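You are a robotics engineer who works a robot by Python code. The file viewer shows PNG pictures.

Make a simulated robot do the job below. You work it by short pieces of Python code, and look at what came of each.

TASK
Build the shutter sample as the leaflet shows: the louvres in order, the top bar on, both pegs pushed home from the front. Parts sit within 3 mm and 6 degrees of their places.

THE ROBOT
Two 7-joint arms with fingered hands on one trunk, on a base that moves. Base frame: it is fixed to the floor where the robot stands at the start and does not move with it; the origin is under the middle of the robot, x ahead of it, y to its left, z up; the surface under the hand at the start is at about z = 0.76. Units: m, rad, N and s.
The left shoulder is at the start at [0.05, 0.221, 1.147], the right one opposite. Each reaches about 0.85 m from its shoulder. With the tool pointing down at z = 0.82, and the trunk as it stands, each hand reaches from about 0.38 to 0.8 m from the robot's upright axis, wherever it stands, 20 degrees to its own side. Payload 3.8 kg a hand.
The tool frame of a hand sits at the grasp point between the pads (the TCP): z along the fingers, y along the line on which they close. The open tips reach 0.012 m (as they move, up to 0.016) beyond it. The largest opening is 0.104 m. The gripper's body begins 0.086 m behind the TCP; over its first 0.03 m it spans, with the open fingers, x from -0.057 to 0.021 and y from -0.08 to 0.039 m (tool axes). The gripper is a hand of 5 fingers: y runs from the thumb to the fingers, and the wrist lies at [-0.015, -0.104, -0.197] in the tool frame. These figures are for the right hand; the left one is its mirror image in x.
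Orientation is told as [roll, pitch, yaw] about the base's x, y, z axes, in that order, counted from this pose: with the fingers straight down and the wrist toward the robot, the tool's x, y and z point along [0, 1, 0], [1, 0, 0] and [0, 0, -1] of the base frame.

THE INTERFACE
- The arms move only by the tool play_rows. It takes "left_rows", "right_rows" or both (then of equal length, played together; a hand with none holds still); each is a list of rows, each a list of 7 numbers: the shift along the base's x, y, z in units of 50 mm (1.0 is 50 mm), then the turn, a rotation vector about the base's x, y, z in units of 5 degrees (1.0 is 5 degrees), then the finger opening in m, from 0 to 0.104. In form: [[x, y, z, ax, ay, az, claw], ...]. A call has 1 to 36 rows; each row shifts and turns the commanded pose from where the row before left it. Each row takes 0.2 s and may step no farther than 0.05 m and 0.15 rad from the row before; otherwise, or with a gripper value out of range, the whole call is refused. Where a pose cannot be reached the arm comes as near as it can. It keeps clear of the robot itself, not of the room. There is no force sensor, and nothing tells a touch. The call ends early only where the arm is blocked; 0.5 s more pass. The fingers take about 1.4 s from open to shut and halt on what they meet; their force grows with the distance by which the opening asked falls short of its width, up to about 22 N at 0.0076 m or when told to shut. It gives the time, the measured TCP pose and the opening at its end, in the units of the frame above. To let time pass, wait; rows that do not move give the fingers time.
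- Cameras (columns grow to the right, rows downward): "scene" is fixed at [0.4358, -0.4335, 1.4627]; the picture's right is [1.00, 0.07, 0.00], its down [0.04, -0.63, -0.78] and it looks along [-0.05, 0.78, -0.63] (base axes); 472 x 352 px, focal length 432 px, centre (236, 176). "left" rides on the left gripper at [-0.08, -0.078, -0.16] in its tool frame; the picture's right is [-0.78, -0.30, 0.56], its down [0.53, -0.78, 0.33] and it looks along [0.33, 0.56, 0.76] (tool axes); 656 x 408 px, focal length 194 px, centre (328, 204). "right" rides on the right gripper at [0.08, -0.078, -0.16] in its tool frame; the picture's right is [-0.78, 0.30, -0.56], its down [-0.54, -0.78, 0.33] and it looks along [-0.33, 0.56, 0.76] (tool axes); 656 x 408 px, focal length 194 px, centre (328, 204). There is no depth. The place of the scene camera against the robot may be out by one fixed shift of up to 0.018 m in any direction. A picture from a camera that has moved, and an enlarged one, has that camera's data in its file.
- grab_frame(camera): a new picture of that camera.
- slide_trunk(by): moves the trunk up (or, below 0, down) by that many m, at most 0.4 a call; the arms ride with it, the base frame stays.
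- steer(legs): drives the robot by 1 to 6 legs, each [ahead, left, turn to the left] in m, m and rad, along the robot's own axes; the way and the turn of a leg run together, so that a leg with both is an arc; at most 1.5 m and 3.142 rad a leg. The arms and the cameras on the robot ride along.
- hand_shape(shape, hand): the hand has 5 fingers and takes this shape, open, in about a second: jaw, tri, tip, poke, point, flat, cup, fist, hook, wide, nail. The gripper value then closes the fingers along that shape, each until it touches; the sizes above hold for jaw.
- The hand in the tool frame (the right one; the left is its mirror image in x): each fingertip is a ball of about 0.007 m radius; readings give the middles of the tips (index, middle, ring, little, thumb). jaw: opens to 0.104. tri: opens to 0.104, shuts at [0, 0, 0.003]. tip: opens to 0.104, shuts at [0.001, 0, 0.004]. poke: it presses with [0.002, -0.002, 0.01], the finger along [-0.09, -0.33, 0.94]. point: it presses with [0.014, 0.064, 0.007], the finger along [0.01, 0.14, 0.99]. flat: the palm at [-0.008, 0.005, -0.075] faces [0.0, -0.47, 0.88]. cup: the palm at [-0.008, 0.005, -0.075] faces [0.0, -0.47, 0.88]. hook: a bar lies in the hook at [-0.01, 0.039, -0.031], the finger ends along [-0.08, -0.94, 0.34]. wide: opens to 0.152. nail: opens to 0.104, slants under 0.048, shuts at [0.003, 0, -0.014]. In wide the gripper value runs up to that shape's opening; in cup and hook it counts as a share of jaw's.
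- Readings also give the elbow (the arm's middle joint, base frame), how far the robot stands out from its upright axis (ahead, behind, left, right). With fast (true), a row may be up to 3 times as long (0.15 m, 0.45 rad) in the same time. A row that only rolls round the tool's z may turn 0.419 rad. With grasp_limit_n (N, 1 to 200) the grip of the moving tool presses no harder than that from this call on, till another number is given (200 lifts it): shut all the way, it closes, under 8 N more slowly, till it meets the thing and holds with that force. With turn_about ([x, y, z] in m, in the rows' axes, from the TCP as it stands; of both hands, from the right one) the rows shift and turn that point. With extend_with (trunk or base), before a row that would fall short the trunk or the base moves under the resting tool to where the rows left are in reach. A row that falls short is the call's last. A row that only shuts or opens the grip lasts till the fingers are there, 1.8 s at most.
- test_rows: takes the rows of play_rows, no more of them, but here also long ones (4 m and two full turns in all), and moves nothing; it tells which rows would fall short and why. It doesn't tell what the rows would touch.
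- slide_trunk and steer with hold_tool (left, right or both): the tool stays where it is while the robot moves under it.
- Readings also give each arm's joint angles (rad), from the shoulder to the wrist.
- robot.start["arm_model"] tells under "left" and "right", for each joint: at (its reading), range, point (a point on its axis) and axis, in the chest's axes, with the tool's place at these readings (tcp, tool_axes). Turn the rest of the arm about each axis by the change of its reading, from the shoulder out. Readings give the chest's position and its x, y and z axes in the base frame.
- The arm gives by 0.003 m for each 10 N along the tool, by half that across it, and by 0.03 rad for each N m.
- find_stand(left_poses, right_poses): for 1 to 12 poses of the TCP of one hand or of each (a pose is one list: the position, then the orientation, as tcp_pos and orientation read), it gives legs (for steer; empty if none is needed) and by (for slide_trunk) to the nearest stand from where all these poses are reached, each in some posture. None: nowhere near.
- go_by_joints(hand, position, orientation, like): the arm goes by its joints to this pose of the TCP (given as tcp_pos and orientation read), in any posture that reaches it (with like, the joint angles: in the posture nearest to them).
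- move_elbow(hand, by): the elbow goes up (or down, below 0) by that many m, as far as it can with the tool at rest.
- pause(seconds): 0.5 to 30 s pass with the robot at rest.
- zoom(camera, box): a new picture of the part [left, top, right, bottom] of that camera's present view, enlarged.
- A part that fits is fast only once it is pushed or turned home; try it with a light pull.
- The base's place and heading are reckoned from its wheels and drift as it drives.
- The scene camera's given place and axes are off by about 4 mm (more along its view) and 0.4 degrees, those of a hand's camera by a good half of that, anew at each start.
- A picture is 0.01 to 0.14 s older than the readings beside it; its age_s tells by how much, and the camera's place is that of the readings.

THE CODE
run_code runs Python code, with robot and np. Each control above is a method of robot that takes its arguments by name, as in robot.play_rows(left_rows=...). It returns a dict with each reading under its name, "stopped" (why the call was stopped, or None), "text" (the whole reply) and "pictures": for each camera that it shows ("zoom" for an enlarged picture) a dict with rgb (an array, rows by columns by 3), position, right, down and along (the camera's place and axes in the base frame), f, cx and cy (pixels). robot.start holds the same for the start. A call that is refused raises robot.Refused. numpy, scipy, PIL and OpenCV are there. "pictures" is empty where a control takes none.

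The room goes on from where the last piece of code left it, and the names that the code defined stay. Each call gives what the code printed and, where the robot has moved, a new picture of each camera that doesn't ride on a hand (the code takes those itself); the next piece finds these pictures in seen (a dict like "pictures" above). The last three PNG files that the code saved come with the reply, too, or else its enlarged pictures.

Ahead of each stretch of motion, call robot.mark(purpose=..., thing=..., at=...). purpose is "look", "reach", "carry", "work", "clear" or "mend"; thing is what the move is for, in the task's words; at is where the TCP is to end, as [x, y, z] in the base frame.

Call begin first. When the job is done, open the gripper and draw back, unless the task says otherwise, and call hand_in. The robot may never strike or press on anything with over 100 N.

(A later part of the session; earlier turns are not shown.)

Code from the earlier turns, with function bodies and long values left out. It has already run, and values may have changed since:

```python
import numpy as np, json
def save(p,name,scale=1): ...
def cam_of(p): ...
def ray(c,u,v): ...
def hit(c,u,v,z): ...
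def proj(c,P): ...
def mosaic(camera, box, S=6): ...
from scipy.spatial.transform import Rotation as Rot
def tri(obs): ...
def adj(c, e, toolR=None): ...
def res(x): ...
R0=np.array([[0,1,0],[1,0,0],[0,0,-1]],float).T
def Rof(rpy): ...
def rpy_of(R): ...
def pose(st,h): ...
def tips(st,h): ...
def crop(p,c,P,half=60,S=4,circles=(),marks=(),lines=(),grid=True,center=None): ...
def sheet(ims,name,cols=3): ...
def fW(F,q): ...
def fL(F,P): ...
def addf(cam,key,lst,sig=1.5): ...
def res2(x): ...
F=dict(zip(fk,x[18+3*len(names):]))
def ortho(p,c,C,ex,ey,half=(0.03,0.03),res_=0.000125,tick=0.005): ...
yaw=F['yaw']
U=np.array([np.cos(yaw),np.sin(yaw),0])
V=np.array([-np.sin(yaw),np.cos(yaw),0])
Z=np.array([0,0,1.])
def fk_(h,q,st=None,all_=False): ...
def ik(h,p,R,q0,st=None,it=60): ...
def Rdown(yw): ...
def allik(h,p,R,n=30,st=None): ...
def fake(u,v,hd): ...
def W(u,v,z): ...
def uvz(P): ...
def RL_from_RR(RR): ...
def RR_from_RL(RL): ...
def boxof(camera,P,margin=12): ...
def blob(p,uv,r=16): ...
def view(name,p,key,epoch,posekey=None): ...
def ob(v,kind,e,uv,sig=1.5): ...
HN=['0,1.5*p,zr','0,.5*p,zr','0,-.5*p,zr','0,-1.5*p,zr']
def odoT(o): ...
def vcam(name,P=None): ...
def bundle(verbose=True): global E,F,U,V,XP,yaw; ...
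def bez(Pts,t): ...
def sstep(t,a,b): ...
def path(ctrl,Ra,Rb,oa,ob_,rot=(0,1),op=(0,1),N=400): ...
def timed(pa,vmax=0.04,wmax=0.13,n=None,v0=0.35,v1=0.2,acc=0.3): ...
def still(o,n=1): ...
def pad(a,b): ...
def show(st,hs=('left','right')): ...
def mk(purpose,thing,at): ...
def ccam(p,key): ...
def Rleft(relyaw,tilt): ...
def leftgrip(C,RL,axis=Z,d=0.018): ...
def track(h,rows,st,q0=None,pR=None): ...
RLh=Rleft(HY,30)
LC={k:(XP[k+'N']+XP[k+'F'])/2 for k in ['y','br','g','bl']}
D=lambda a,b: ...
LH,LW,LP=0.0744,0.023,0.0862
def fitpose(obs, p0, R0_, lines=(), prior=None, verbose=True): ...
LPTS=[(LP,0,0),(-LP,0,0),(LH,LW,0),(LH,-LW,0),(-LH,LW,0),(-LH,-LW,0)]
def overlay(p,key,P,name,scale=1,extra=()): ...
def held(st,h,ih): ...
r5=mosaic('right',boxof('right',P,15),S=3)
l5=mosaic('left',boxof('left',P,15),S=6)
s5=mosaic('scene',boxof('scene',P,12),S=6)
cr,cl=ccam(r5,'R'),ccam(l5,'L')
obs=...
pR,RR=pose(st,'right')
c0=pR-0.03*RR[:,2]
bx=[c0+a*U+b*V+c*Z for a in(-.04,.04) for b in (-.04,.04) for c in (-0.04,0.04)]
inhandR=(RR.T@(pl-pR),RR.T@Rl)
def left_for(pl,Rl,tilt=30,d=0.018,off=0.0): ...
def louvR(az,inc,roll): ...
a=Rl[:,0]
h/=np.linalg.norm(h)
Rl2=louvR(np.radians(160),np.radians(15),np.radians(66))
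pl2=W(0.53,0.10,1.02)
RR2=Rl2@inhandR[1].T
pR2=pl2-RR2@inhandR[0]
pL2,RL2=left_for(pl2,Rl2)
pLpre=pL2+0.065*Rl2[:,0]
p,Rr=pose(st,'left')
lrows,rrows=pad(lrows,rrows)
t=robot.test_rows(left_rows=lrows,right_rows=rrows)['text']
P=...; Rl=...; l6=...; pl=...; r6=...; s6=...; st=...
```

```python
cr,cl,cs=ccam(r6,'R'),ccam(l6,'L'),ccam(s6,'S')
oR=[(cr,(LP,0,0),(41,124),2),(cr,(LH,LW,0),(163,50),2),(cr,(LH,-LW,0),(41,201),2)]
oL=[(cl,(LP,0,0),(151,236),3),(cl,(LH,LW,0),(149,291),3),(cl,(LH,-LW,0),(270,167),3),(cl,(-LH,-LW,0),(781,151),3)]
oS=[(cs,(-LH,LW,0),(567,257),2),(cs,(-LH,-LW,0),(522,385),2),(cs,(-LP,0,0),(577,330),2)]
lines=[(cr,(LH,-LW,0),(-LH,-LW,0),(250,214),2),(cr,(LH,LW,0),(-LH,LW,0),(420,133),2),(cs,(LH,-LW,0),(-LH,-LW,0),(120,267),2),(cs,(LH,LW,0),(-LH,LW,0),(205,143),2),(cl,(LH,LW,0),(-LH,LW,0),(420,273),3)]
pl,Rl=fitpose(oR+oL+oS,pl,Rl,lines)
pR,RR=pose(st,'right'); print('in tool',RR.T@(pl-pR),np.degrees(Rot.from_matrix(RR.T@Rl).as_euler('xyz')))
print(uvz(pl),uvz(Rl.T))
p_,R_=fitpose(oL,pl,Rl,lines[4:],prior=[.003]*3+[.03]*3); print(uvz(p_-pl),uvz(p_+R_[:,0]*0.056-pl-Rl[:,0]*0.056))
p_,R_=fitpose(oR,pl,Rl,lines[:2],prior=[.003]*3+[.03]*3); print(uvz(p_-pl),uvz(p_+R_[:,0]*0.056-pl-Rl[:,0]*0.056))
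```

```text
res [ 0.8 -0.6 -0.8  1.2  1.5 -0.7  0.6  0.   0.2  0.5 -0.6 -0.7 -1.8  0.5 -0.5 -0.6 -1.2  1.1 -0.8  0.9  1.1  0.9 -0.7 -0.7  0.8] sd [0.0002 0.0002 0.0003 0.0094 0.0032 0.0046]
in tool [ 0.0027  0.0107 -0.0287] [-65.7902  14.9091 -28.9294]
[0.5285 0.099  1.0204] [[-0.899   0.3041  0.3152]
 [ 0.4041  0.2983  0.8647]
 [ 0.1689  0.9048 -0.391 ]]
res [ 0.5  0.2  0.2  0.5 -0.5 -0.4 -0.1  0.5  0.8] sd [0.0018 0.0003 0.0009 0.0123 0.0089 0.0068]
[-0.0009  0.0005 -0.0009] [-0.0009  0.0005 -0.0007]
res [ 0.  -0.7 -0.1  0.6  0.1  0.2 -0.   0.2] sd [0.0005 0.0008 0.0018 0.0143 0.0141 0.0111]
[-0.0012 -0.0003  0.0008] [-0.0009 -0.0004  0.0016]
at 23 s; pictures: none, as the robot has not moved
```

```python
pL2,RL2=left_for(pl,Rl,tilt=30,d=0.019)
p,Rr=pose(st,'left'); lrows=timed(path([p,pL2+0.04*Rl[:,0],pL2],Rr,RL2,0.04,0.036,rot=(0,0.6)),vmax=0.02,v1=0.15)
t=robot.test_rows(left_rows=lrows)['text']; print(len(lrows),t)
if 'short' not in t:
    mk('reach','green louvre (left hand takes it by the faces)',pL2)
    st=robot.play_rows(left_rows=lrows); show(st,['left']); print(uvz(pL2))
    P=pl+np.array(LPTS)@Rl.T; T_=tips(st,'left')[[0,1,4]]
    r7=mosaic('right',boxof('right',np.r_[P,T_],25),S=3); l7=mosaic('left',boxof('left',np.r_[P,T_],25),S=4)
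    overlay(r7,'R',P,'r7.png',extra=T_); overlay(l7,'L',P,'l7.png',extra=T_)
```

```text
6 every row is in reach
left fingertips at the last pose, as now bent (base frame): [[0.409, 0.259, 1.042], [0.405, 0.264, 1.058], [0.337, 0.285, 1.05], [0.328, 0.289, 1.059], [0.396, 0.311, 1.028]]
t 24.9 stopped None chest [-0.0871, 0.2561, 1.153] base [-0.099, 0.2561, 0.361]
left uvz [0.4748 0.1167 1.0376] rpy_rel [  99.98  -23.38 -100.6 ] open 0.0365 q [1.62, 0.272, -2.012, 1.997, -0.843, -1.29, 0.798] elbow [0.35 0.54 1.11]
    tips [[-0.0089, 0.0258, 0.0035], [0.009, 0.0242, 0.0034], [0.0243, -0.006, -0.0553], [0.0369, -0.0087, -0.0613], [-0.0002, -0.0257, 0.0035]]
[0.4748 0.1163 1.0372]
at 25 s; pictures: scene, r7.png, l7.png
```

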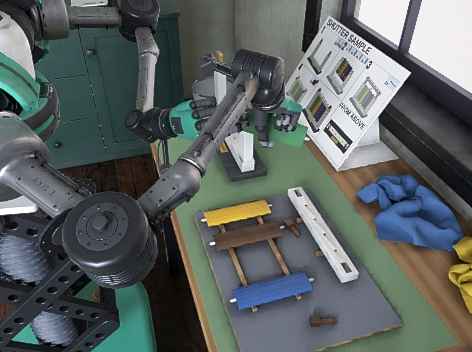

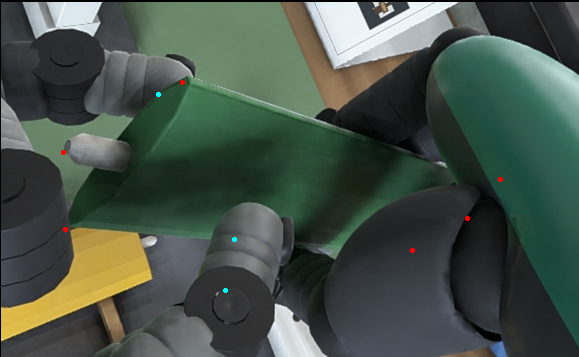

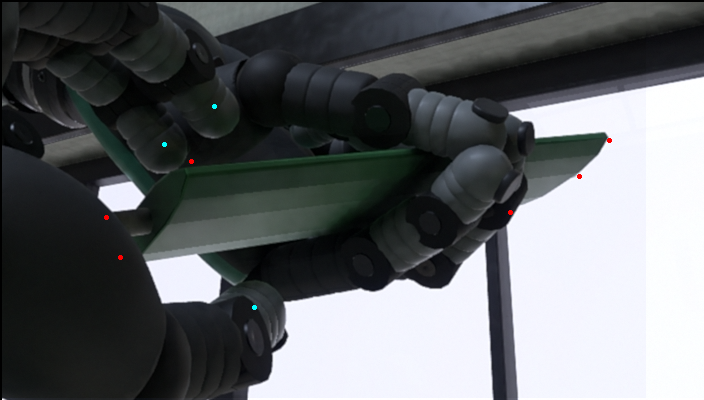

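```python
st=robot.play_rows(left_rows=still(0.0),grasp_limit_n=15); show(st,['left'])
T_=tips(st,'left')[[0,1,4]]
r7=mosaic('right',boxof('right',np.r_[P,T_],25),S=3); l7=mosaic('left',boxof('left',np.r_[P,T_],25),S=4)
overlay(r7,'R',P,'r7.png',extra=T_); overlay(l7,'L',P,'l7.png',extra=T_)
```

```text
t 26.6 stopped None chest [-0.0871, 0.256, 1.153] base [-0.099, 0.2561, 0.361]
left uvz [0.4752 0.1163 1.0372] rpy_rel [  99.98  -23.38 -100.6 ] open 0.0051 q [1.62, 0.272, -2.012, 1.995, -0.843, -1.29, 0.798] elbow [0.35 0.54 1.11]
    tips [[-0.0085, 0.0092, 0.0031], [0.0091, 0.0085, 0.0035], [0.0249, -0.0064, -0.0576], [0.0361, -0.0089, -0.0637], [-0.0006, -0.0111, 0.0029]]
at 27 s; pictures: scene, r7.png, l7.png
```

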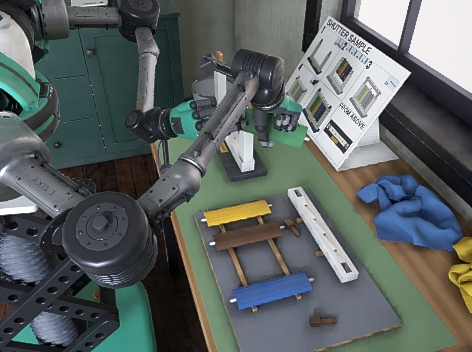

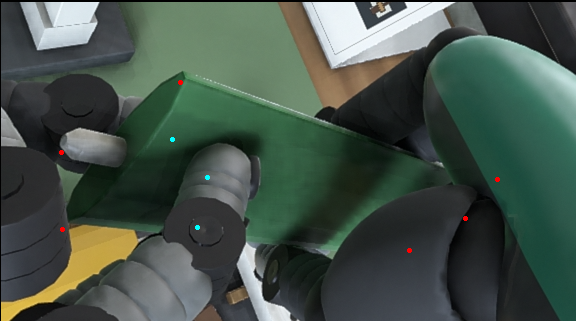

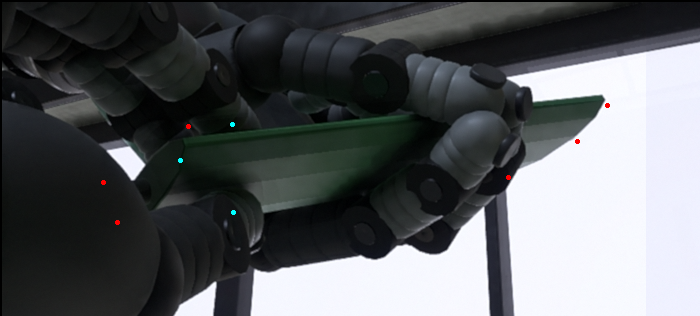

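```python
p,Rr=pose(st,'right'); dirw=Rl[:,1]-0.1*Rl[:,2]
end=p+0.085*dirw-0.02*V
mk('clear','green louvre (right hand lets go)',end)
rrows=still(0.06)+timed(path([p,p+0.06*dirw,end],Rr,Rr,0.06,0.06),vmax=0.03,v1=0.3)
t=robot.test_rows(right_rows=rrows)['text']; print(t)
st=robot.play_rows(right_rows=rrows); show(st)
r8=mosaic('right',boxof('right',P,20),S=4); l8=mosaic('left',boxof('left',P,25),S=5); s8=mosaic('scene',boxof('scene',P,15),S=6)
overlay(r8,'R',P,'r8.png'); overlay(l8,'L',P,'l8.png'); overlay(s8,'S',P,'s8.png')
```

```text
every row is in reach
right fingertips at the last pose, as now bent (base frame): [[0.476, 0.296, 1.066], [0.491, 0.288, 1.066], [0.506, 0.275, 1.133], [0.517, 0.269, 1.138], [0.479, 0.286, 1.068]]
t 29.6 stopped None chest [-0.0871, 0.2559, 1.153] base [-0.099, 0.2561, 0.361]
left uvz [0.4749 0.1163 1.0371] rpy_rel [  99.98  -23.38 -100.6 ] open 0.0041 q [1.62, 0.272, -2.012, 1.995, -0.843, -1.29, 0.798] elbow [0.35 0.54 1.11]
    tips [[-0.0087, 0.0079, 0.0038], [0.01, 0.0078, 0.004], [0.0246, -0.0046, -0.0655], [0.037, -0.0065, -0.0694], [-0.0006, -0.0111, 0.0029]]
right uvz [0.5533 0.0899 1.0677] rpy_rel [ 3.21  1.72 42.41] open 0.0594 q [1.466, 0.833, -0.888, 1.634, 1.496, -1.461, -0.023] elbow [ 0.25 -0.15  1.11]
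    tips [[0.0091, 0.0373, 0.0042], [-0.008, 0.0368, 0.0035], [-0.025, -0.0072, -0.0557], [-0.0377, -0.0079, -0.0622], [-0.0016, -0.0379, 0.0029]]
at 30 s; pictures: scene, r8.png, l8.png, s8.png
```

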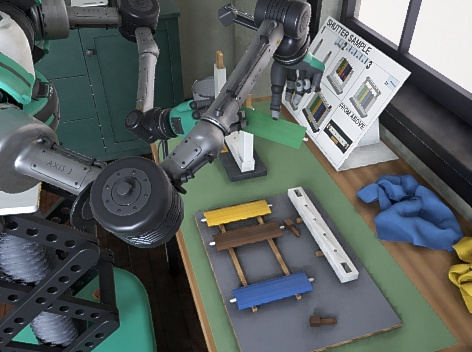

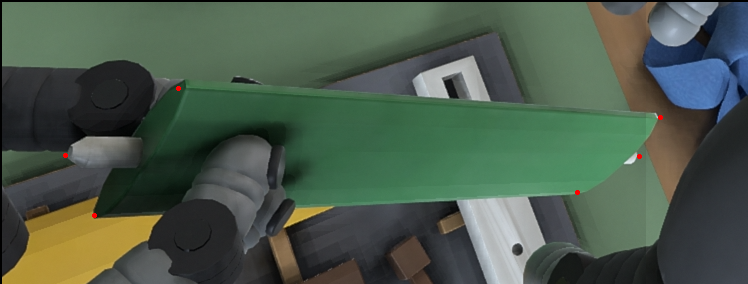

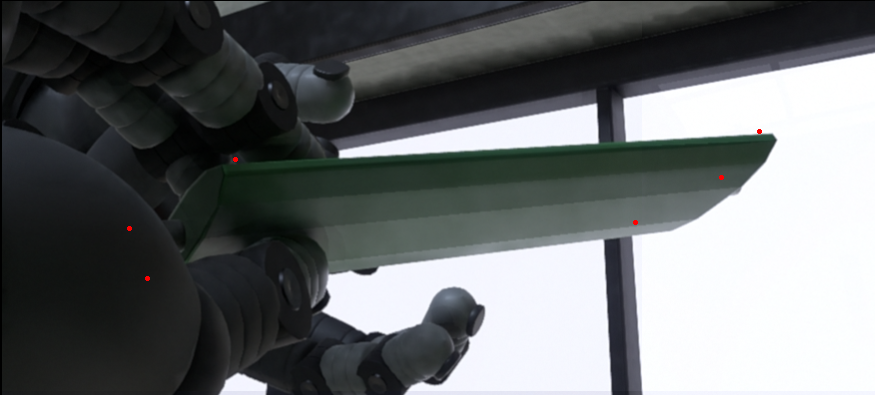

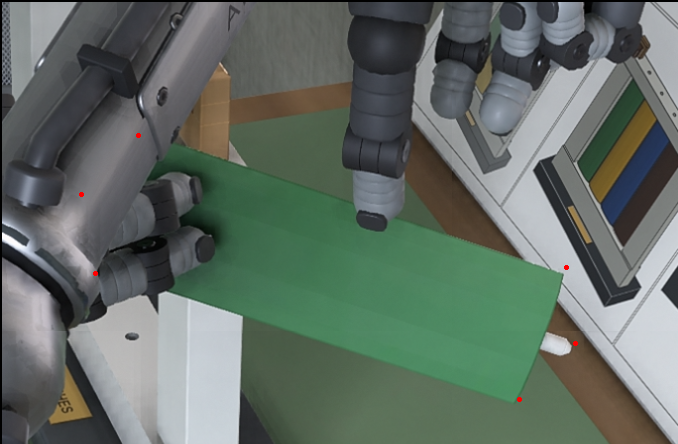

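```python
cr,cl,cs=ccam(r8,'R'),ccam(l8,'L'),ccam(s8,'S')
oR=[(cr,(LP,0,0),(68,152),2),(cr,(LH,LW,0),(182,81),2),(cr,(LH,-LW,0),(96,216),2),(cr,(-LH,LW,0),(659,115),2),(cr,(-LH,-LW,0),(572,194),2)]
oL=[(cl,(LH,-LW,0),(224,165),3),(cl,(-LH,-LW,0),(774,136),3)]
oS=[(cs,(-LH,LW,0),(564,274),2),(cs,(-LH,-LW,0),(516,403),2),(cs,(-LP,0,0),(572,348),2)]
lines=[(cs,(LH,-LW,0),(-LH,-LW,0),(165,293),2),(cs,(LH,LW,0),(-LH,LW,0),(175,145),2)]
pl,Rl=fitpose(oR+oL+oS,pl,Rl,lines)
pL,RL=pose(st,'left'); inhandL=(RL.T@(pl-pL),RL.T@Rl)
def describeL(ih):
    Rn=Rot.from_euler('y',np.radians(30)).as_matrix()
    print('centre in untilted tool',Rn@ih[0],'axes',(Rn@ih[1]).T)
describeL(inhandL)
def hole(i): return fW(F,[0,(1.5-i)*F['p'],F['zr']])
def Rvert(rel=0):  # louvre upright, y (width) along +V
    Rz=Rot.from_euler('z',np.radians(rel)).as_matrix(); w=Rz@V
    return np.stack([Z,w,np.cross(Z,w)],1)
def tool_for(tip,Rl_,ih):
    c=tip+Rl_[:,0]*LP; Rt=Rl_@ih[1].T; return c-Rt@ih[0],Rt
pA,RA=tool_for(hole(0)+0.018*Z-0.005*V-0.0*U,Rvert(0),inhandL)
print(uvz(pA),np.degrees(Rot.from_matrix(Rot.from_euler('z',-yaw).as_matrix()@RA@R0.T).as_euler('xyz')))
pa=path([pL,W(0.40,0.20,1.03),W(0.40,0.44,0.98),pA-0.07*U,pA],RL,RA,0,0,rot=(0,0.8))
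lrows=timed(pa,v0=0.25,v1=0.15)
def trace(rows,p,Rr,pts):
    out=[]
    for r in rows:
        p=p+np.array(r[:3])*0.05; Rr=Rot.from_rotvec(np.radians(5)*np.array(r[3:6])).as_matrix()@Rr; out.append(uvz(p+np.array(pts)@Rr.T).ravel())
    return np.array(out)
print(trace(lrows,pL,RL,[[0,0,0],inhandL[0]-LP*inhandL[1][:,0],[-.08,-.078,-.16]]).round(3))
print(robot.test_rows(left_rows=lrows)['text']); print(track('left',lrows,st)[-1]); print(uvz(hole(0)))
```

```text
res [ 0.3 -0.2  0.8  0.8 -0.8 -1.  -2.2  0.  -0.  -1.   2.1 -1.2 -2.2 -1.1 -0.2 -0.7 -0.3  0.2 -0.3  0.4  0.7  0.6] sd [0.0002 0.0002 0.0003 0.0103 0.0035 0.0046]
centre in untilted tool [ 0.0017 -0.0011  0.0587] axes [[ 0.0208  0.0144 -0.9997]
 [ 0.9997 -0.0143  0.0206]
 [-0.014  -0.9998 -0.0147]]
[0.5496 0.4722 0.9717] [31.1926 -0.8246 -0.8212]
[[0.465 0.129 1.036 0.596 0.09  0.986 0.324 0.178 0.91 ]
 [0.452 0.152 1.033 0.582 0.119 0.976 0.301 0.19  0.915]
 [0.44  0.182 1.028 0.567 0.158 0.962 0.278 0.203 0.922]
 [0.433 0.212 1.023 0.555 0.196 0.947 0.261 0.215 0.931]
 [0.428 0.24  1.018 0.544 0.232 0.933 0.249 0.224 0.941]
 [0.425 0.267 1.013 0.534 0.266 0.918 0.243 0.233 0.953]
 [0.424 0.293 1.009 0.525 0.297 0.904 0.241 0.241 0.965]
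 [0.425 0.317 1.004 0.516 0.325 0.891 0.245 0.248 0.978]
 [0.428 0.34  0.999 0.508 0.352 0.879 0.253 0.254 0.992]
 [0.432 0.362 0.995 0.5   0.376 0.868 0.265 0.261 1.006]
 [0.438 0.383 0.991 0.493 0.397 0.858 0.282 0.269 1.019]
 [0.445 0.402 0.987 0.488 0.416 0.849 0.303 0.277 1.032]
 [0.455 0.421 0.983 0.485 0.433 0.842 0.329 0.285 1.044]
 [0.468 0.438 0.979 0.484 0.447 0.836 0.36  0.295 1.056]
 [0.486 0.455 0.976 0.49  0.459 0.831 0.398 0.306 1.066]
 [0.515 0.468 0.973 0.515 0.471 0.828 0.433 0.318 1.067]
 [0.538 0.472 0.972 0.538 0.475 0.827 0.456 0.322 1.066]
 [0.55  0.472 0.972 0.549 0.475 0.827 0.468 0.322 1.066]]
every row is in reach
left fingertips at the last pose, as now bent (base frame): [[0.344, 0.641, 0.965], [0.338, 0.655, 0.974], [0.335, 0.629, 1.042], [0.33, 0.636, 1.052], [0.324, 0.64, 0.97]]
[ 1.2866  0.7301 -1.0963  1.9541  0.4718 -1.8642  0.6814]
[0.5494 0.4801 0.8088]
at 30 s; pictures: scene
```

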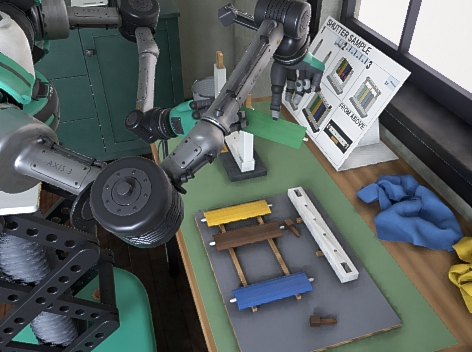

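```python
placed=[]
def boxes():
    f=F; B=[((0,s_*f['s'],(f['zr']+f['zp'])/2),(f['b'],f['a'],(f['zp']-f['zr'])/2)) for s_ in(1,-1)]
    B+=[((0,s_*f['s'],f['zp']+0.021),(f['t'],f['k'],0.021)) for s_ in(1,-1)]
    B+=[((0,0,f['zr']-0.015),(f['c'],f['l'],0.015)),((0,0,f['zb']-0.008),(0.049,0.15,0.008))]
    for i in placed: B+=[((0,(1.5-i)*f['p'],f['zr']+0.0744),(0.005,0.023,0.0744)),((0,(1.5-i)*f['p'],f['zr']+0.155),(0.003,0.003,0.006))]
    return B
def clear(Pw):
    q=fL(F,Pw); return min(np.linalg.norm(np.maximum(np.abs(q-np.array(c))-np.array(h),0),axis=-1).min() for c,h in boxes())
LS=np.array([(a,b,0) for a in np.linspace(-LH,LH,16) for b in (-LW,-.012,0,.012,LW)]+[(LP,0,0),(-LP,0,0)])
def clr_rows(rows,p,Rr,pts):
    out=[]
    for r in rows:
        m=9
        for _ in range(4):
            p=p+np.array(r[:3])*0.05/4; Rr=Rot.from_rotvec(np.radians(5)*np.array(r[3:6])/4).as_matrix()@Rr; m=min(m,clear(p+np.array(pts)@Rr.T))
        out.append(m)
    return np.round(np.array(out)*1000).astype(int)
pA,RA=tool_for(hole(0)+0.02*Z-0.004*V,Rvert(0),inhandL)
pa=path([pL,W(0.37,0.15,1.03),W(0.37,0.42,0.99),pA-0.10*U,pA],RL,RA,0,0,rot=(0,0.62))
lrows=timed(pa,v0=0.25,v1=0.15)
print(trace(lrows,pL,RL,[[0,0,0],inhandL[0]-LP*inhandL[1][:,0],[-.08,-.078,-.16]]).round(3))
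print(clr_rows(lrows,pL,RL,inhandL[0]+LS@inhandL[1].T))
print(robot.test_rows(left_rows=lrows+[[0,0.0,-0.65,0,0,0,0]])['text']); print(track('left',lrows,st).round(2))
```

```text
[[0.463 0.122 1.036 0.593 0.083 0.986 0.321 0.17  0.911]
 [0.448 0.133 1.034 0.577 0.101 0.977 0.296 0.169 0.917]
 [0.433 0.15  1.031 0.56  0.127 0.964 0.27  0.169 0.927]
 [0.423 0.169 1.028 0.545 0.154 0.951 0.25  0.169 0.938]
 [0.415 0.188 1.025 0.531 0.18  0.938 0.236 0.169 0.95 ]
 [0.409 0.207 1.022 0.517 0.206 0.925 0.226 0.17  0.964]
 [0.405 0.226 1.019 0.504 0.231 0.913 0.222 0.171 0.978]
 [0.402 0.246 1.015 0.491 0.255 0.901 0.222 0.174 0.993]
 [0.4   0.266 1.012 0.478 0.278 0.89  0.227 0.178 1.008]
 [0.4   0.286 1.009 0.466 0.3   0.88  0.235 0.183 1.023]
 [0.401 0.307 1.005 0.454 0.322 0.871 0.248 0.19  1.037]
 [0.404 0.328 1.002 0.443 0.342 0.863 0.265 0.2   1.051]
 [0.408 0.35  0.998 0.434 0.362 0.856 0.286 0.213 1.063]
 [0.415 0.374 0.994 0.428 0.382 0.849 0.311 0.229 1.074]
 [0.427 0.403 0.988 0.427 0.406 0.843 0.344 0.253 1.082]
 [0.449 0.435 0.982 0.449 0.438 0.837 0.368 0.285 1.076]
 [0.481 0.459 0.977 0.48  0.461 0.832 0.399 0.308 1.072]
 [0.514 0.47  0.975 0.514 0.473 0.83  0.432 0.32  1.069]
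 [0.538 0.473 0.974 0.537 0.476 0.829 0.456 0.323 1.068]
 [0.55  0.473 0.974 0.549 0.476 0.829 0.468 0.323 1.068]]
[166 153 132 104  75  51  38  37  46  59  73  88 101 101  98  78  57  26   8   8]
every row is in reach
left fingertips at the last pose, as now bent (base frame): [[0.344, 0.642, 0.934], [0.338, 0.656, 0.944], [0.335, 0.63, 1.012], [0.33, 0.637, 1.021], [0.324, 0.642, 0.94]]
[[ 1.6   0.27 -2.    2.05 -0.81 -1.35  0.75]
 [ 1.56  0.27 -1.97  2.11 -0.75 -1.45  0.69]
 [ 1.51  0.26 -1.93  2.18 -0.68 -1.57  0.64]
 [ 1.46  0.26 -1.88  2.23 -0.62 -1.68  0.6 ]
 [ 1.42  0.25 -1.83  2.27 -0.57 -1.79  0.58]
 [ 1.37  0.25 -1.77  2.31 -0.51 -1.89  0.57]
 [ 1.33  0.26 -1.7   2.33 -0.45 -1.98  0.56]
 [ 1.29  0.26 -1.63  2.35 -0.4  -2.07  0.57]
 [ 1.25  0.28 -1.55  2.37 -0.33 -2.14  0.57]
 [ 1.2   0.29 -1.46  2.38 -0.27 -2.2   0.57]
 [ 1.16  0.31 -1.36  2.38 -0.2  -2.25  0.58]
 [ 1.12  0.33 -1.25  2.38 -0.13 -2.3   0.59]
 [ 1.07  0.36 -1.14  2.36 -0.05 -2.33  0.59]
 [ 1.03  0.39 -1.02  2.33  0.03 -2.35  0.59]
 [ 0.99  0.43 -0.9   2.29  0.11 -2.35  0.58]
 [ 0.95  0.53 -0.82  2.27  0.15 -2.24  0.54]
 [ 0.94  0.59 -0.77  2.2   0.18 -2.12  0.5 ]
 [ 0.96  0.6  -0.76  2.09  0.19 -2.03  0.46]
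 [ 0.99  0.58 -0.76  2.    0.19 -1.97  0.44]
 [ 1.01  0.56 -0.76  1.96  0.19 -1.95  0.43]]
at 30 s; pictures: scene
```

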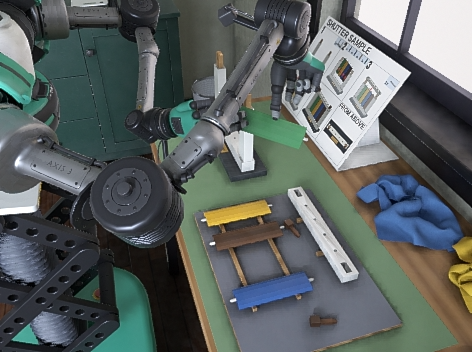

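```python
def pathR(ctrl,Rc,oa,ob_,op=(0,1),N=400):
    t=np.linspace(0,1,N); P=bez(ctrl,t); Q=[Rot.from_matrix(r).as_quat() for r in Rc]
    for i in range(1,len(Q)):
        if Q[i]@Q[i-1]<0: Q[i]=-Q[i]
    return P,Rot.from_quat(bez(Q,t)),oa+(ob_-oa)*sstep(t,*op)
Rm=Rleft(-70,30)
pa=pathR([pL,W(0.41,0.14,1.03),W(0.39,0.22,1.01),W(0.42,0.42,0.985),pA-0.08*U,pA],[RL,Rm,Rm,Rleft(-20,30),RA,RA],0,0)
lrows=timed(pa,v0=0.25,v1=0.15)
cl_=clr_rows(lrows,pL,RL,inhandL[0]+LS@inhandL[1].T); print(cl_)
t=robot.test_rows(left_rows=lrows+[[0,0.0,-0.65,0,0,0,0]])['text']; print(t); tr_=track('left',lrows,st); print(tr_[::3].round(2),tr_[-1])
if 'short' not in t and cl_[:-3].min()>20 and np.abs(tr_[:,5]).max()<2.0:
    mk('carry','green louvre',pA-0.032*Z)
    st=robot.play_rows(left_rows=lrows); show(st,['left']); print(uvz(pA))
```

```text
[170 167 163 157 147 136 125 112  99  90  87  89  95  99  92  81  69  52  25   8   8]
every row is in reach
left fingertips at the last pose, as now bent (base frame): [[0.344, 0.642, 0.935], [0.338, 0.656, 0.944], [0.335, 0.63, 1.012], [0.33, 0.637, 1.022], [0.324, 0.641, 0.94]]
[[ 1.62  0.28 -2.    2.03 -0.78 -1.29  0.77]
 [ 1.66  0.32 -1.84  2.2  -0.32 -1.29  0.64]
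 [ 1.69  0.36 -1.65  2.28  0.21 -1.36  0.57]
 [ 1.69  0.47 -1.49  2.33  0.62 -1.49  0.59]
 [ 1.65  0.67 -1.43  2.4   0.76 -1.66  0.73]
 [ 1.62  0.83 -1.43  2.36  0.75 -1.78  0.86]
 [ 1.61  0.85 -1.45  2.09  0.71 -1.79  0.91]] [ 1.6125  0.8037 -1.4581  1.9552  0.693  -1.7445  0.8659]
t 34.3 stopped None chest [-0.0883, 0.2575, 1.1517] base [-0.099, 0.2561, 0.361]
left uvz [0.5505 0.4722 0.9746] rpy_rel [31.05 -0.46 -0.91] open 0.0037 q [1.625, 0.799, -1.457, 1.951, 0.709, -1.747, 0.862] elbow [0.29 0.67 1.13]
    tips [[-0.0087, 0.0079, 0.0038], [0.01, 0.0078, 0.004], [0.0246, -0.0046, -0.0655], [0.037, -0.0065, -0.0694], [-0.0006, -0.0111, 0.0029]]
[0.5496 0.4732 0.9737]
at 34 s; pictures: scene
```

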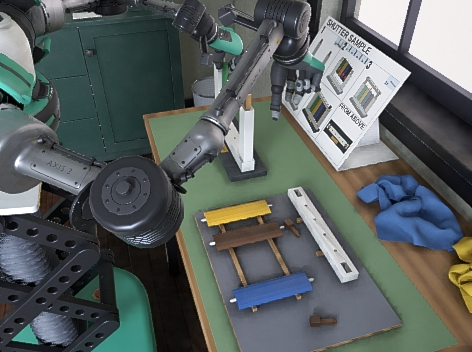

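```python
p,Rr=pose(st,'right'); Rpick=Rdown(yaw+np.pi/2+np.radians(0.1)); g=LC['y']+0.0039*Z
rrows=timed(path([p,W(0.50,0.11,0.98),g+0.12*Z,g],Rr,Rpick,0.06,0.056,rot=(0,0.7)),v1=0.1)
t=robot.test_rows(right_rows=rrows)['text']; print(len(rrows),t)
if 'short' not in t:
    mk('reach','yellow louvre',g)
    st=robot.play_rows(right_rows=rrows); show(st); print(uvz(g))
    pl,Rl=held(st,'left',inhandL); P=pl+np.array(LPTS)@Rl.T; HH=np.array([hole(i) for i in range(4)]); Q=np.r_[P,HH]
    r9=mosaic('right',boxof('right',Q,12),S=6); l9=mosaic('left',boxof('left',Q,12),S=6); s9=mosaic('scene',boxof('scene',Q,10),S=6)
    overlay(r9,'R',P,'r9.png',1.5,extra=HH); overlay(l9,'L',P,'l9.png',1,extra=HH); overlay(s9,'S',P,'s9.png',1.5,extra=HH)
```

```text
12 every row is in reach
right fingertips at the last pose, as now bent (base frame): [[0.373, 0.323, 0.783], [0.389, 0.329, 0.783], [0.421, 0.295, 0.843], [0.432, 0.299, 0.849], [0.41, 0.257, 0.784]]
t 37.3 stopped None chest [-0.0881, 0.2561, 1.1527] base [-0.099, 0.2561, 0.361]
left uvz [0.5511 0.4725 0.9749] rpy_rel [30.94 -0.63 -1.02] open 0.0037 q [1.623, 0.801, -1.459, 1.95, 0.705, -1.744, 0.862] elbow [0.29 0.67 1.13]
    tips [[-0.0087, 0.0079, 0.0038], [0.01, 0.0078, 0.004], [0.0246, -0.0046, -0.0655], [0.037, -0.0065, -0.0694], [-0.0006, -0.0111, 0.0029]]
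right uvz [0.4758 0.1217 0.7894] rpy_rel [ 0.    0.11 90.02] open 0.0563 q [0.944, 0.829, -1.005, 1.614, 1.632, -1.19, -1.061] elbow [ 0.21 -0.15  1.01]
    tips [[0.0092, 0.0347, 0.0038], [-0.0081, 0.035, 0.004], [-0.025, -0.0072, -0.0557], [-0.0377, -0.0079, -0.0622], [0.0002, -0.0361, 0.0029]]
[0.4744 0.1245 0.786 ]
at 37 s; pictures: scene, r9.png, l9.png, s9.png
```

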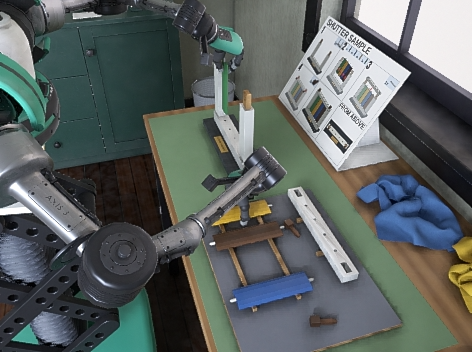

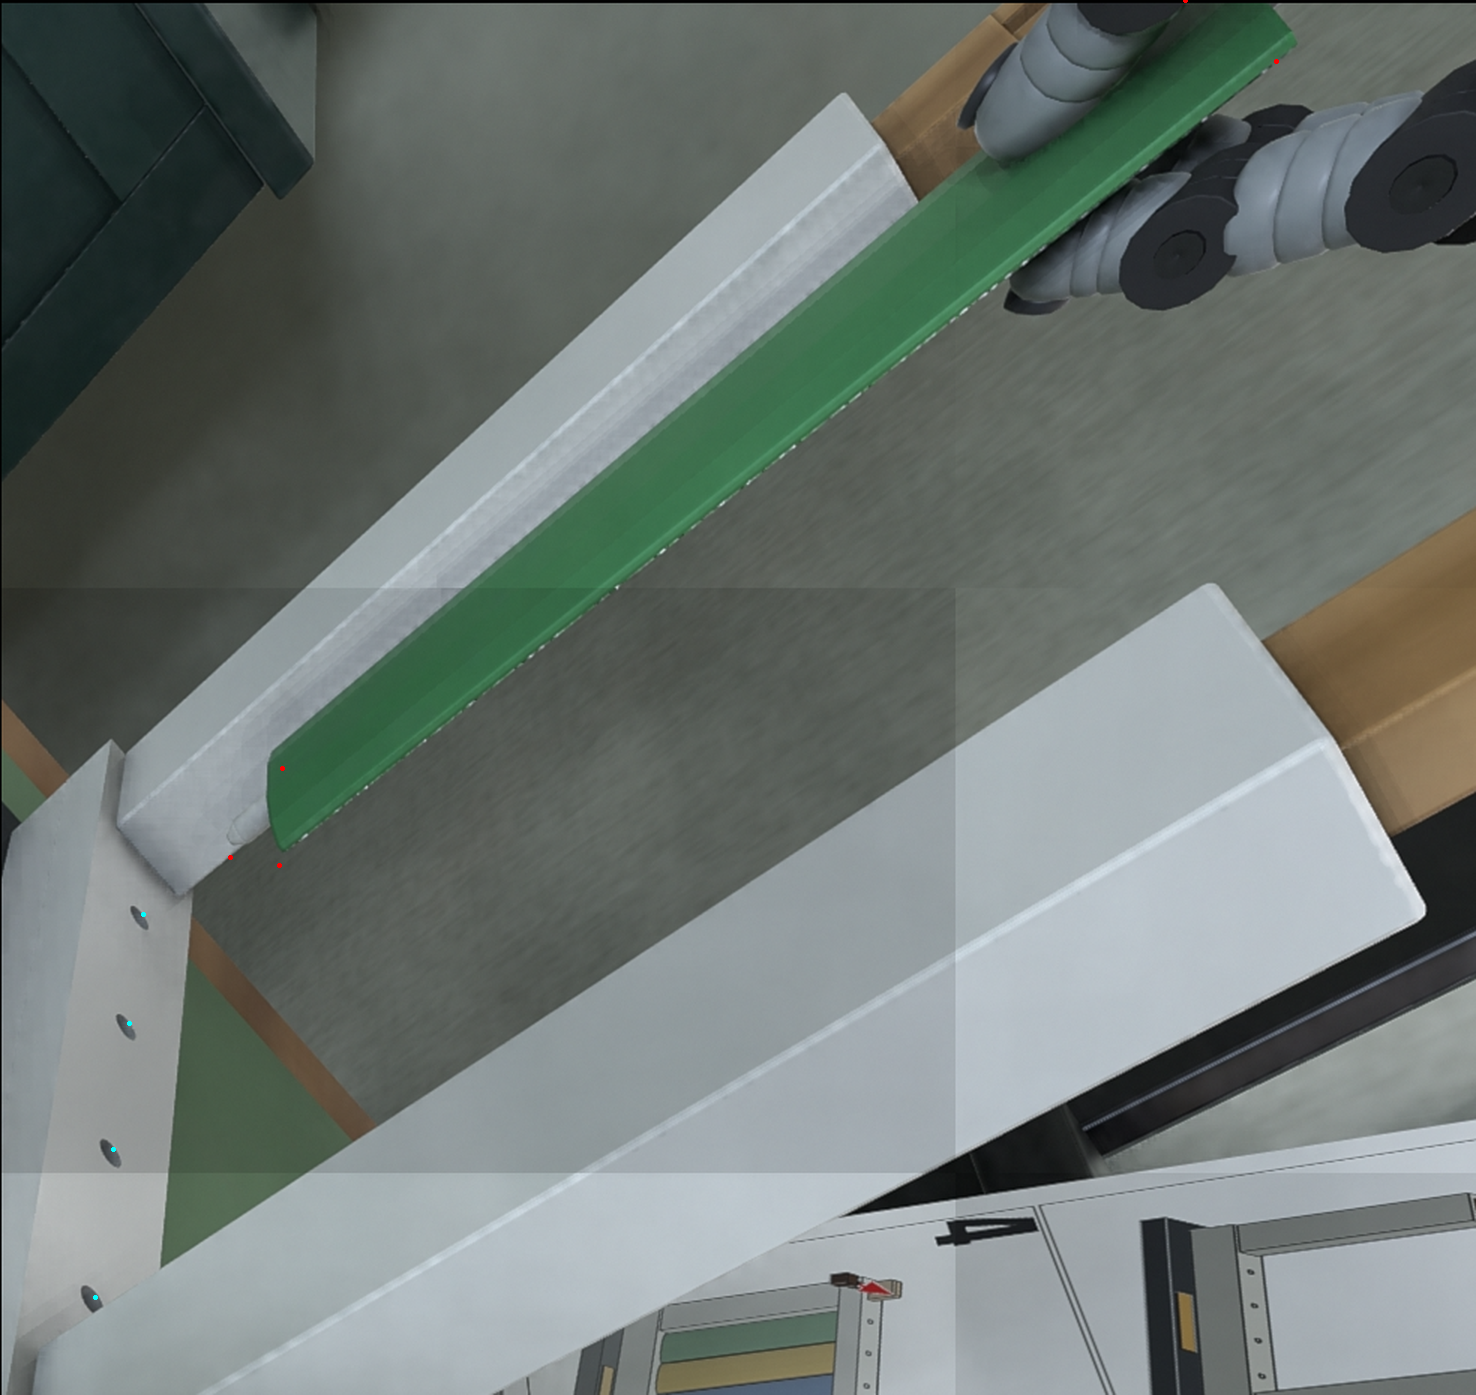

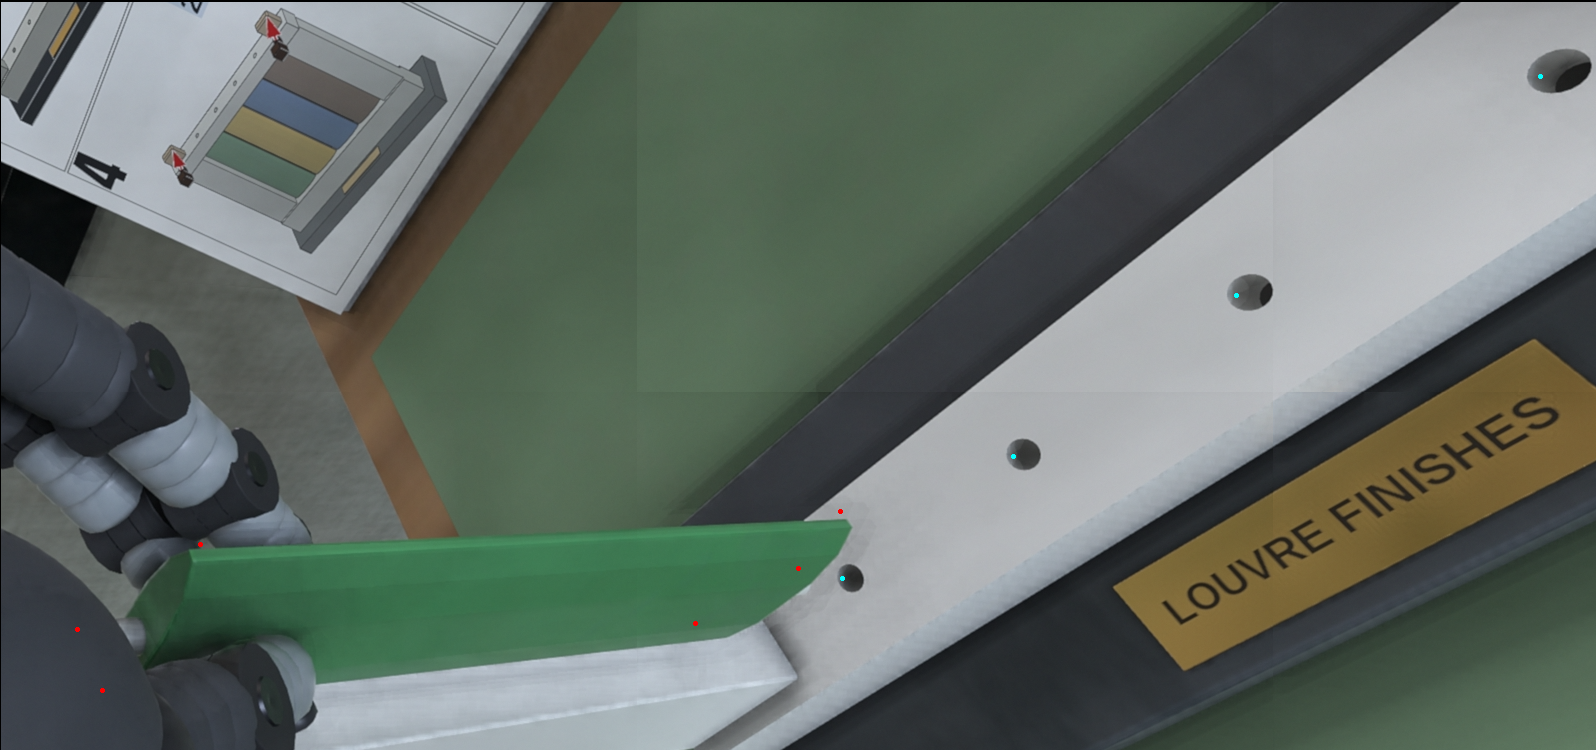

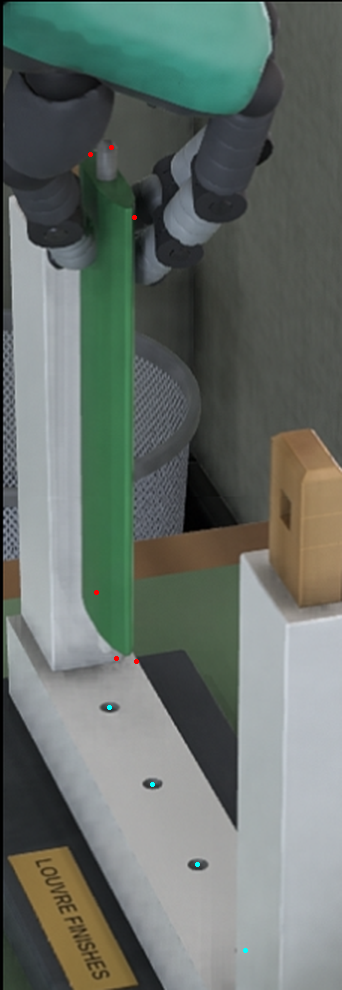

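```python
pR,RR=pose(st,'right'); print('cam vs reading',uvz(r9['position']-(pR+RR@[.08,-.078,-.16]))); pL,RL=pose(st,'left'); print(uvz(l9['position']-(pL+RL@[-.08,-.078,-.16])))
k=1/1.5
view('l9',l9,'L',1); view('r9',r9,'R',1)
for e,uv in zip(HN,[(850.5,577.5),(1023.5,454.3),(1250,292),(1559,71)]): ob('l9','F',e,uv,1.2)
ob('l9','F','-b,s-a,zr',(798,677),2); 
for e,uv in zip(HN,[(139.5,917.5),(126,1026.5),(110.5,1153),(91.5,1299.5)]): ob('r9','F',e,np.array(uv)*k,1.0)
for e,uv in [('-b,s+a,zp',(844,91)),('-b,s-a,zr',(118,826)),('b,s-a,zr',(180,897)),('-c,l,zr',(111,739)),('-b,-s+a,zp',(1213,581)),('b,-s-a,zp',(1429,913)),('-b,-s-a,zp',(1331,738))]: ob('r9','F',e,np.array(uv)*k,2)
bundle()
ims=[crop(r9,None,None,center=(175,545),half=60,S=4),crop(r9,None,None,center=(830,50),half=60,S=4),crop(l9,None,None,center=(800,580),half=80,S=3),
crop(s9,None,None,center=(72,435),half=40,S=6),crop(s9,None,None,center=(72,120),half=40,S=6),crop(l9,None,None,center=(160,600),half=80,S=3)]
sheet(ims,'c.png')
```

```text
cam vs reading [ 0.001   0.0002 -0.0022]
[-0.0001 -0.0002  0.0004]
cost 92.92266443638994 584
('E', 'S') [ 0.0074 -0.0078 -0.008   0.0034 -0.003  -0.0077] [0.0016 0.0012 0.0014 0.0011 0.0014 0.0011]
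('E', 'L') [-0.0012 -0.0006  0.0021 -0.0001  0.0001  0.0006] [0.0007 0.0006 0.0007 0.0013 0.0012 0.0013]
('E', 'R') [ 0.0011 -0.0005  0.0011  0.0037  0.0036  0.0014] [0.0007 0.0006 0.0006 0.0012 0.0011 0.0012]
odo [ 0.0008 -0.0015  0.0047] [0.0006 0.0007 0.0012]
('N', 'L0') [-0.0001 -0.0002  0.      0.0002 -0.001  -0.0007] [0.0004 0.0004 0.0004 0.0009 0.001  0.0009]
('N', 'R0') [-0.0002  0.0003 -0.0002 -0.0009 -0.0008  0.    ] [0.0004 0.0004 0.0004 0.001  0.001  0.0009]
('N', 'r1') [ 0.0002 -0.      0.0003 -0.0005  0.0006  0.0005] [0.0004 0.0004 0.0004 0.0009 0.0009 0.0009]
('N', 'l1') [ 0.0003  0.0001 -0.0003 -0.0001  0.002   0.0008] [0.0004 0.0004 0.0004 0.0009 0.0011 0.0009]
('N', 'r2') [ 0.0001 -0.0002 -0.0007  0.0016  0.0001 -0.0005] [0.0003 0.0004 0.0004 0.0009 0.0008 0.0008]
('N', 'r3') [-0.0002  0.0001  0.0005  0.0001 -0.0001  0.0002] [0.0003 0.0003 0.0004 0.0009 0.001  0.0009]
('N', 'l9') [-0.0002  0.      0.0004 -0.0001 -0.0005 -0.    ] [0.0004 0.0003 0.0004 0.0009 0.001  0.0009]
('N', 'r9') [ 0.0001 -0.0001  0.      0.0003  0.0006 -0.0001] [0.0003 0.0003 0.0003 0.0008 0.0009 0.0009]
{'x': (0.3577, 0.0005), 'y': (0.5832, 0.0005), 'yaw': (0.3811, 0.0014), 'zr': (0.8076, 0.0008), 'zb': (0.7778, 0.0009), 'z0': (0.7613, 0.0013), 'zp': (0.9578, 0.0007), 'zt': (0.9954, 0.0007), 'zh0': (0.9762, 0.0007), 'zh1': (0.9843, 0.0007), 'p': (0.0482, 0.0001), 's': (0.1186, 0.0002), 'a': (0.0195, 0.0001), 'b': (0.0116, 0.0001), 'c': (0.0169, 0.0002), 'l': (0.1382, 0.0003), 't': (0.0059, 0.0001), 'k': (0.0128, 0.0001), 'hw': (0.0045, 0.0001), 'bl': (0.1498, 0.0007), 'bf': (0.049, 0.0004), 'bb': (0.0488, 0.0011)}
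  out tl tFL [-1.8481 -4.108 ]
  out tr bRN [-2.5808  6.984 ]
  out r1 -b,-s+a,zp [-5.1312 -3.8911]
at 37 s; pictures: c.png
```

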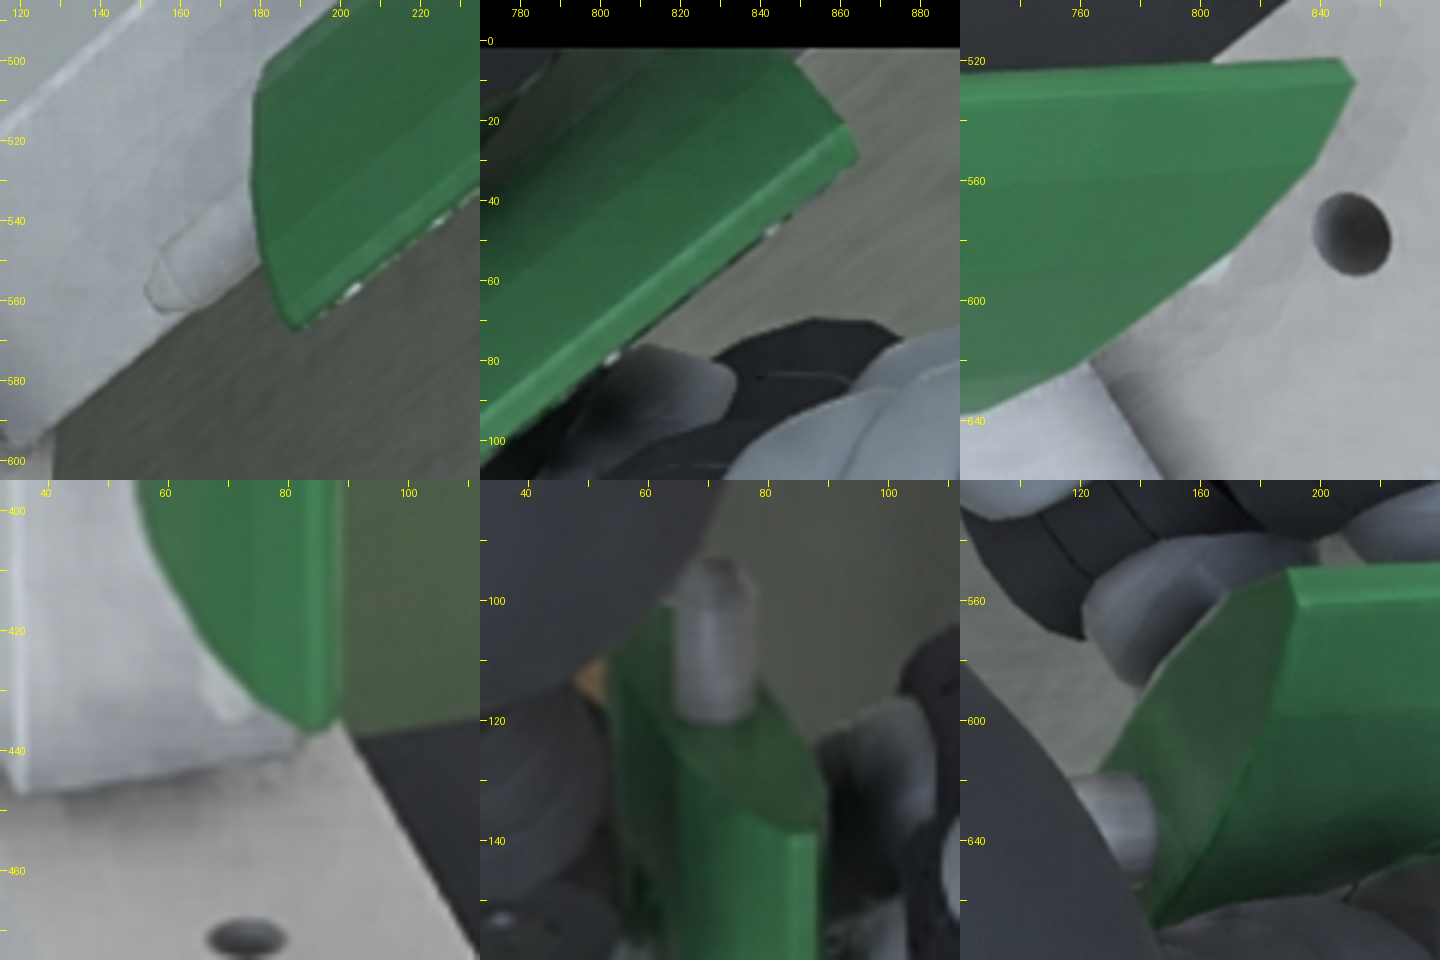

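```python
cr,cl,cs=vcam('r9'),vcam('l9'),ccam(s9,'S')
obs=[(cr,(-LH,-LW,0),(189.5,567),1),(cr,(LH,-LW,0),(863,25),2),(cr,(-LP,0,0),(153.5,560),1),(cr,(-LH,LW,0.001),(181,501),1.5),
(cl,(-LH,-LW,0),(849,523),1.5),(cl,(LH,-LW,0),(191,555.5),3),
(cs,(-LH,-LW,0),(85.5,437),1),(cs,(LH,-LW,0),(86.5,138.5),1),(cs,(LP,0,0),(71,95),1),(cs,(-LP,0,0),(71,434),1)]
pl,Rl=fitpose(obs,pl,Rl)
def report(pl,Rl,i):
    print('tip-hole mm',(uvz(pl-LP*Rl[:,0]-hole(i))*1000).round(1),'top-hole',(uvz(pl+LP*Rl[:,0]-hole(i))*1000).round(1),'turn deg',np.degrees(uvz(Rot.from_matrix(Rl@Rvert().T).as_rotvec())).round(2))
report(pl,Rl,0)
print([proj(cs,hole(i)).round(1) for i in range(3)],[np.round(blob(s9,proj(cs,hole(i)),10),1) for i in range(3)])
pL,RL=pose(st,'left'); inhandL=(RL.T@(pl-pL),RL.T@Rl); describeL(inhandL)
```

```text
res [-1.6 -1.  -1.3  0.5 -0.6  0.4  2.7 -2.1  0.1 -1.6  0.6 -0.7  0.5 -0.2 -0.2 -0.2 -0.6 -2.6  0.5  1.4] sd [0.0002 0.0004 0.0002 0.0036 0.0017 0.0095]
tip-hole mm [-2.2 -5.4 23.9] top-hole [  0.1  -3.5 196.3] turn deg [-0.62  0.75  1.17]
[array([ 73.2, 471.7]), array([101.7, 522.7]), array([131.9, 576.7])] [array([ 73.2, 471.8]), array([101.5, 522.6]), array([131.9, 576.5])]
centre in untilted tool [ 0.0022 -0.0035  0.0572] axes [[ 0.0276  0.0238 -0.9993]
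 [ 0.9989 -0.0378  0.0267]
 [-0.0371 -0.999  -0.0248]]
at 37 s; pictures: none, as the robot has not moved
```

```python
def move(h,pT,RT,o,ctrl=(),vmax=0.02,v1=0.15,**kw):
    p,Rr=pose(st,h); o0=kw.pop('o0',o)
    return timed(path([p,*ctrl,pT],Rr,RT,o0,o,**kw),vmax=vmax,v1=v1)
pA,RA=tool_for(hole(0)+0.002*Z,Rvert(0),inhandL)
mk('carry','green louvre',pA-0.014*Z)
st=robot.play_rows(left_rows=move('left',pA,RA,0.0,[pA+0.012*Z],vmax=0.012)+still(0.0)); show(st,['left']); print(uvz(pA))
def look(i,tag,S=5):
    global pl,Rl,rv_,lv_,sv_
    pl,Rl=held(st,'left',inhandL); P=pl+np.array(LPTS)@Rl.T; HH=np.array([hole(j) for j in range(4)]); Q=np.r_[P,HH[i:i+2]]
    rv_=mosaic('right',boxof('right',Q,12),S=6); lv_=mosaic('left',boxof('left',Q,12),S=6); sv_=mosaic('scene',boxof('scene',Q,10),S=6)
    ims=[]
    for C_ in (pl-(LH+0.004)*Rl[:,0]-0.008*V,pl+LH*Rl[:,0]-0.008*V):
        ims+=[crop(p_,ccam(p_,k_),C_,half=h_,S=480//(2*h_),marks=list(P)+list(HH)) for p_,k_,h_ in ((rv_,'R',60),(lv_,'L',80),(sv_,'S',48))]
    sheet(ims,tag+'.png'); report(pl,Rl,i)
look(0,'c')
```

```text
t 38.4 stopped None chest [-0.0881, 0.2561, 1.1527] base [-0.099, 0.2561, 0.361]
left uvz [0.5528 0.4758 0.9542] rpy_rel [31.8  -1.32 -1.61] open 0.0037 q [1.585, 0.808, -1.489, 1.96, 0.644, -1.71, 0.881] elbow [0.28 0.68 1.12]
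    tips [[-0.0087, 0.0079, 0.0038], [0.01, 0.0078, 0.004], [0.0246, -0.0046, -0.0655], [0.037, -0.0065, -0.0694], [-0.0006, -0.0111, 0.0029]]
[0.551  0.4767 0.953 ]
tip-hole mm [ 1.7 -0.3  3.2] top-hole [  1.8  -1.  175.6] turn deg [0.22 0.04 0.56]
at 38 s; pictures: scene, c.png
```

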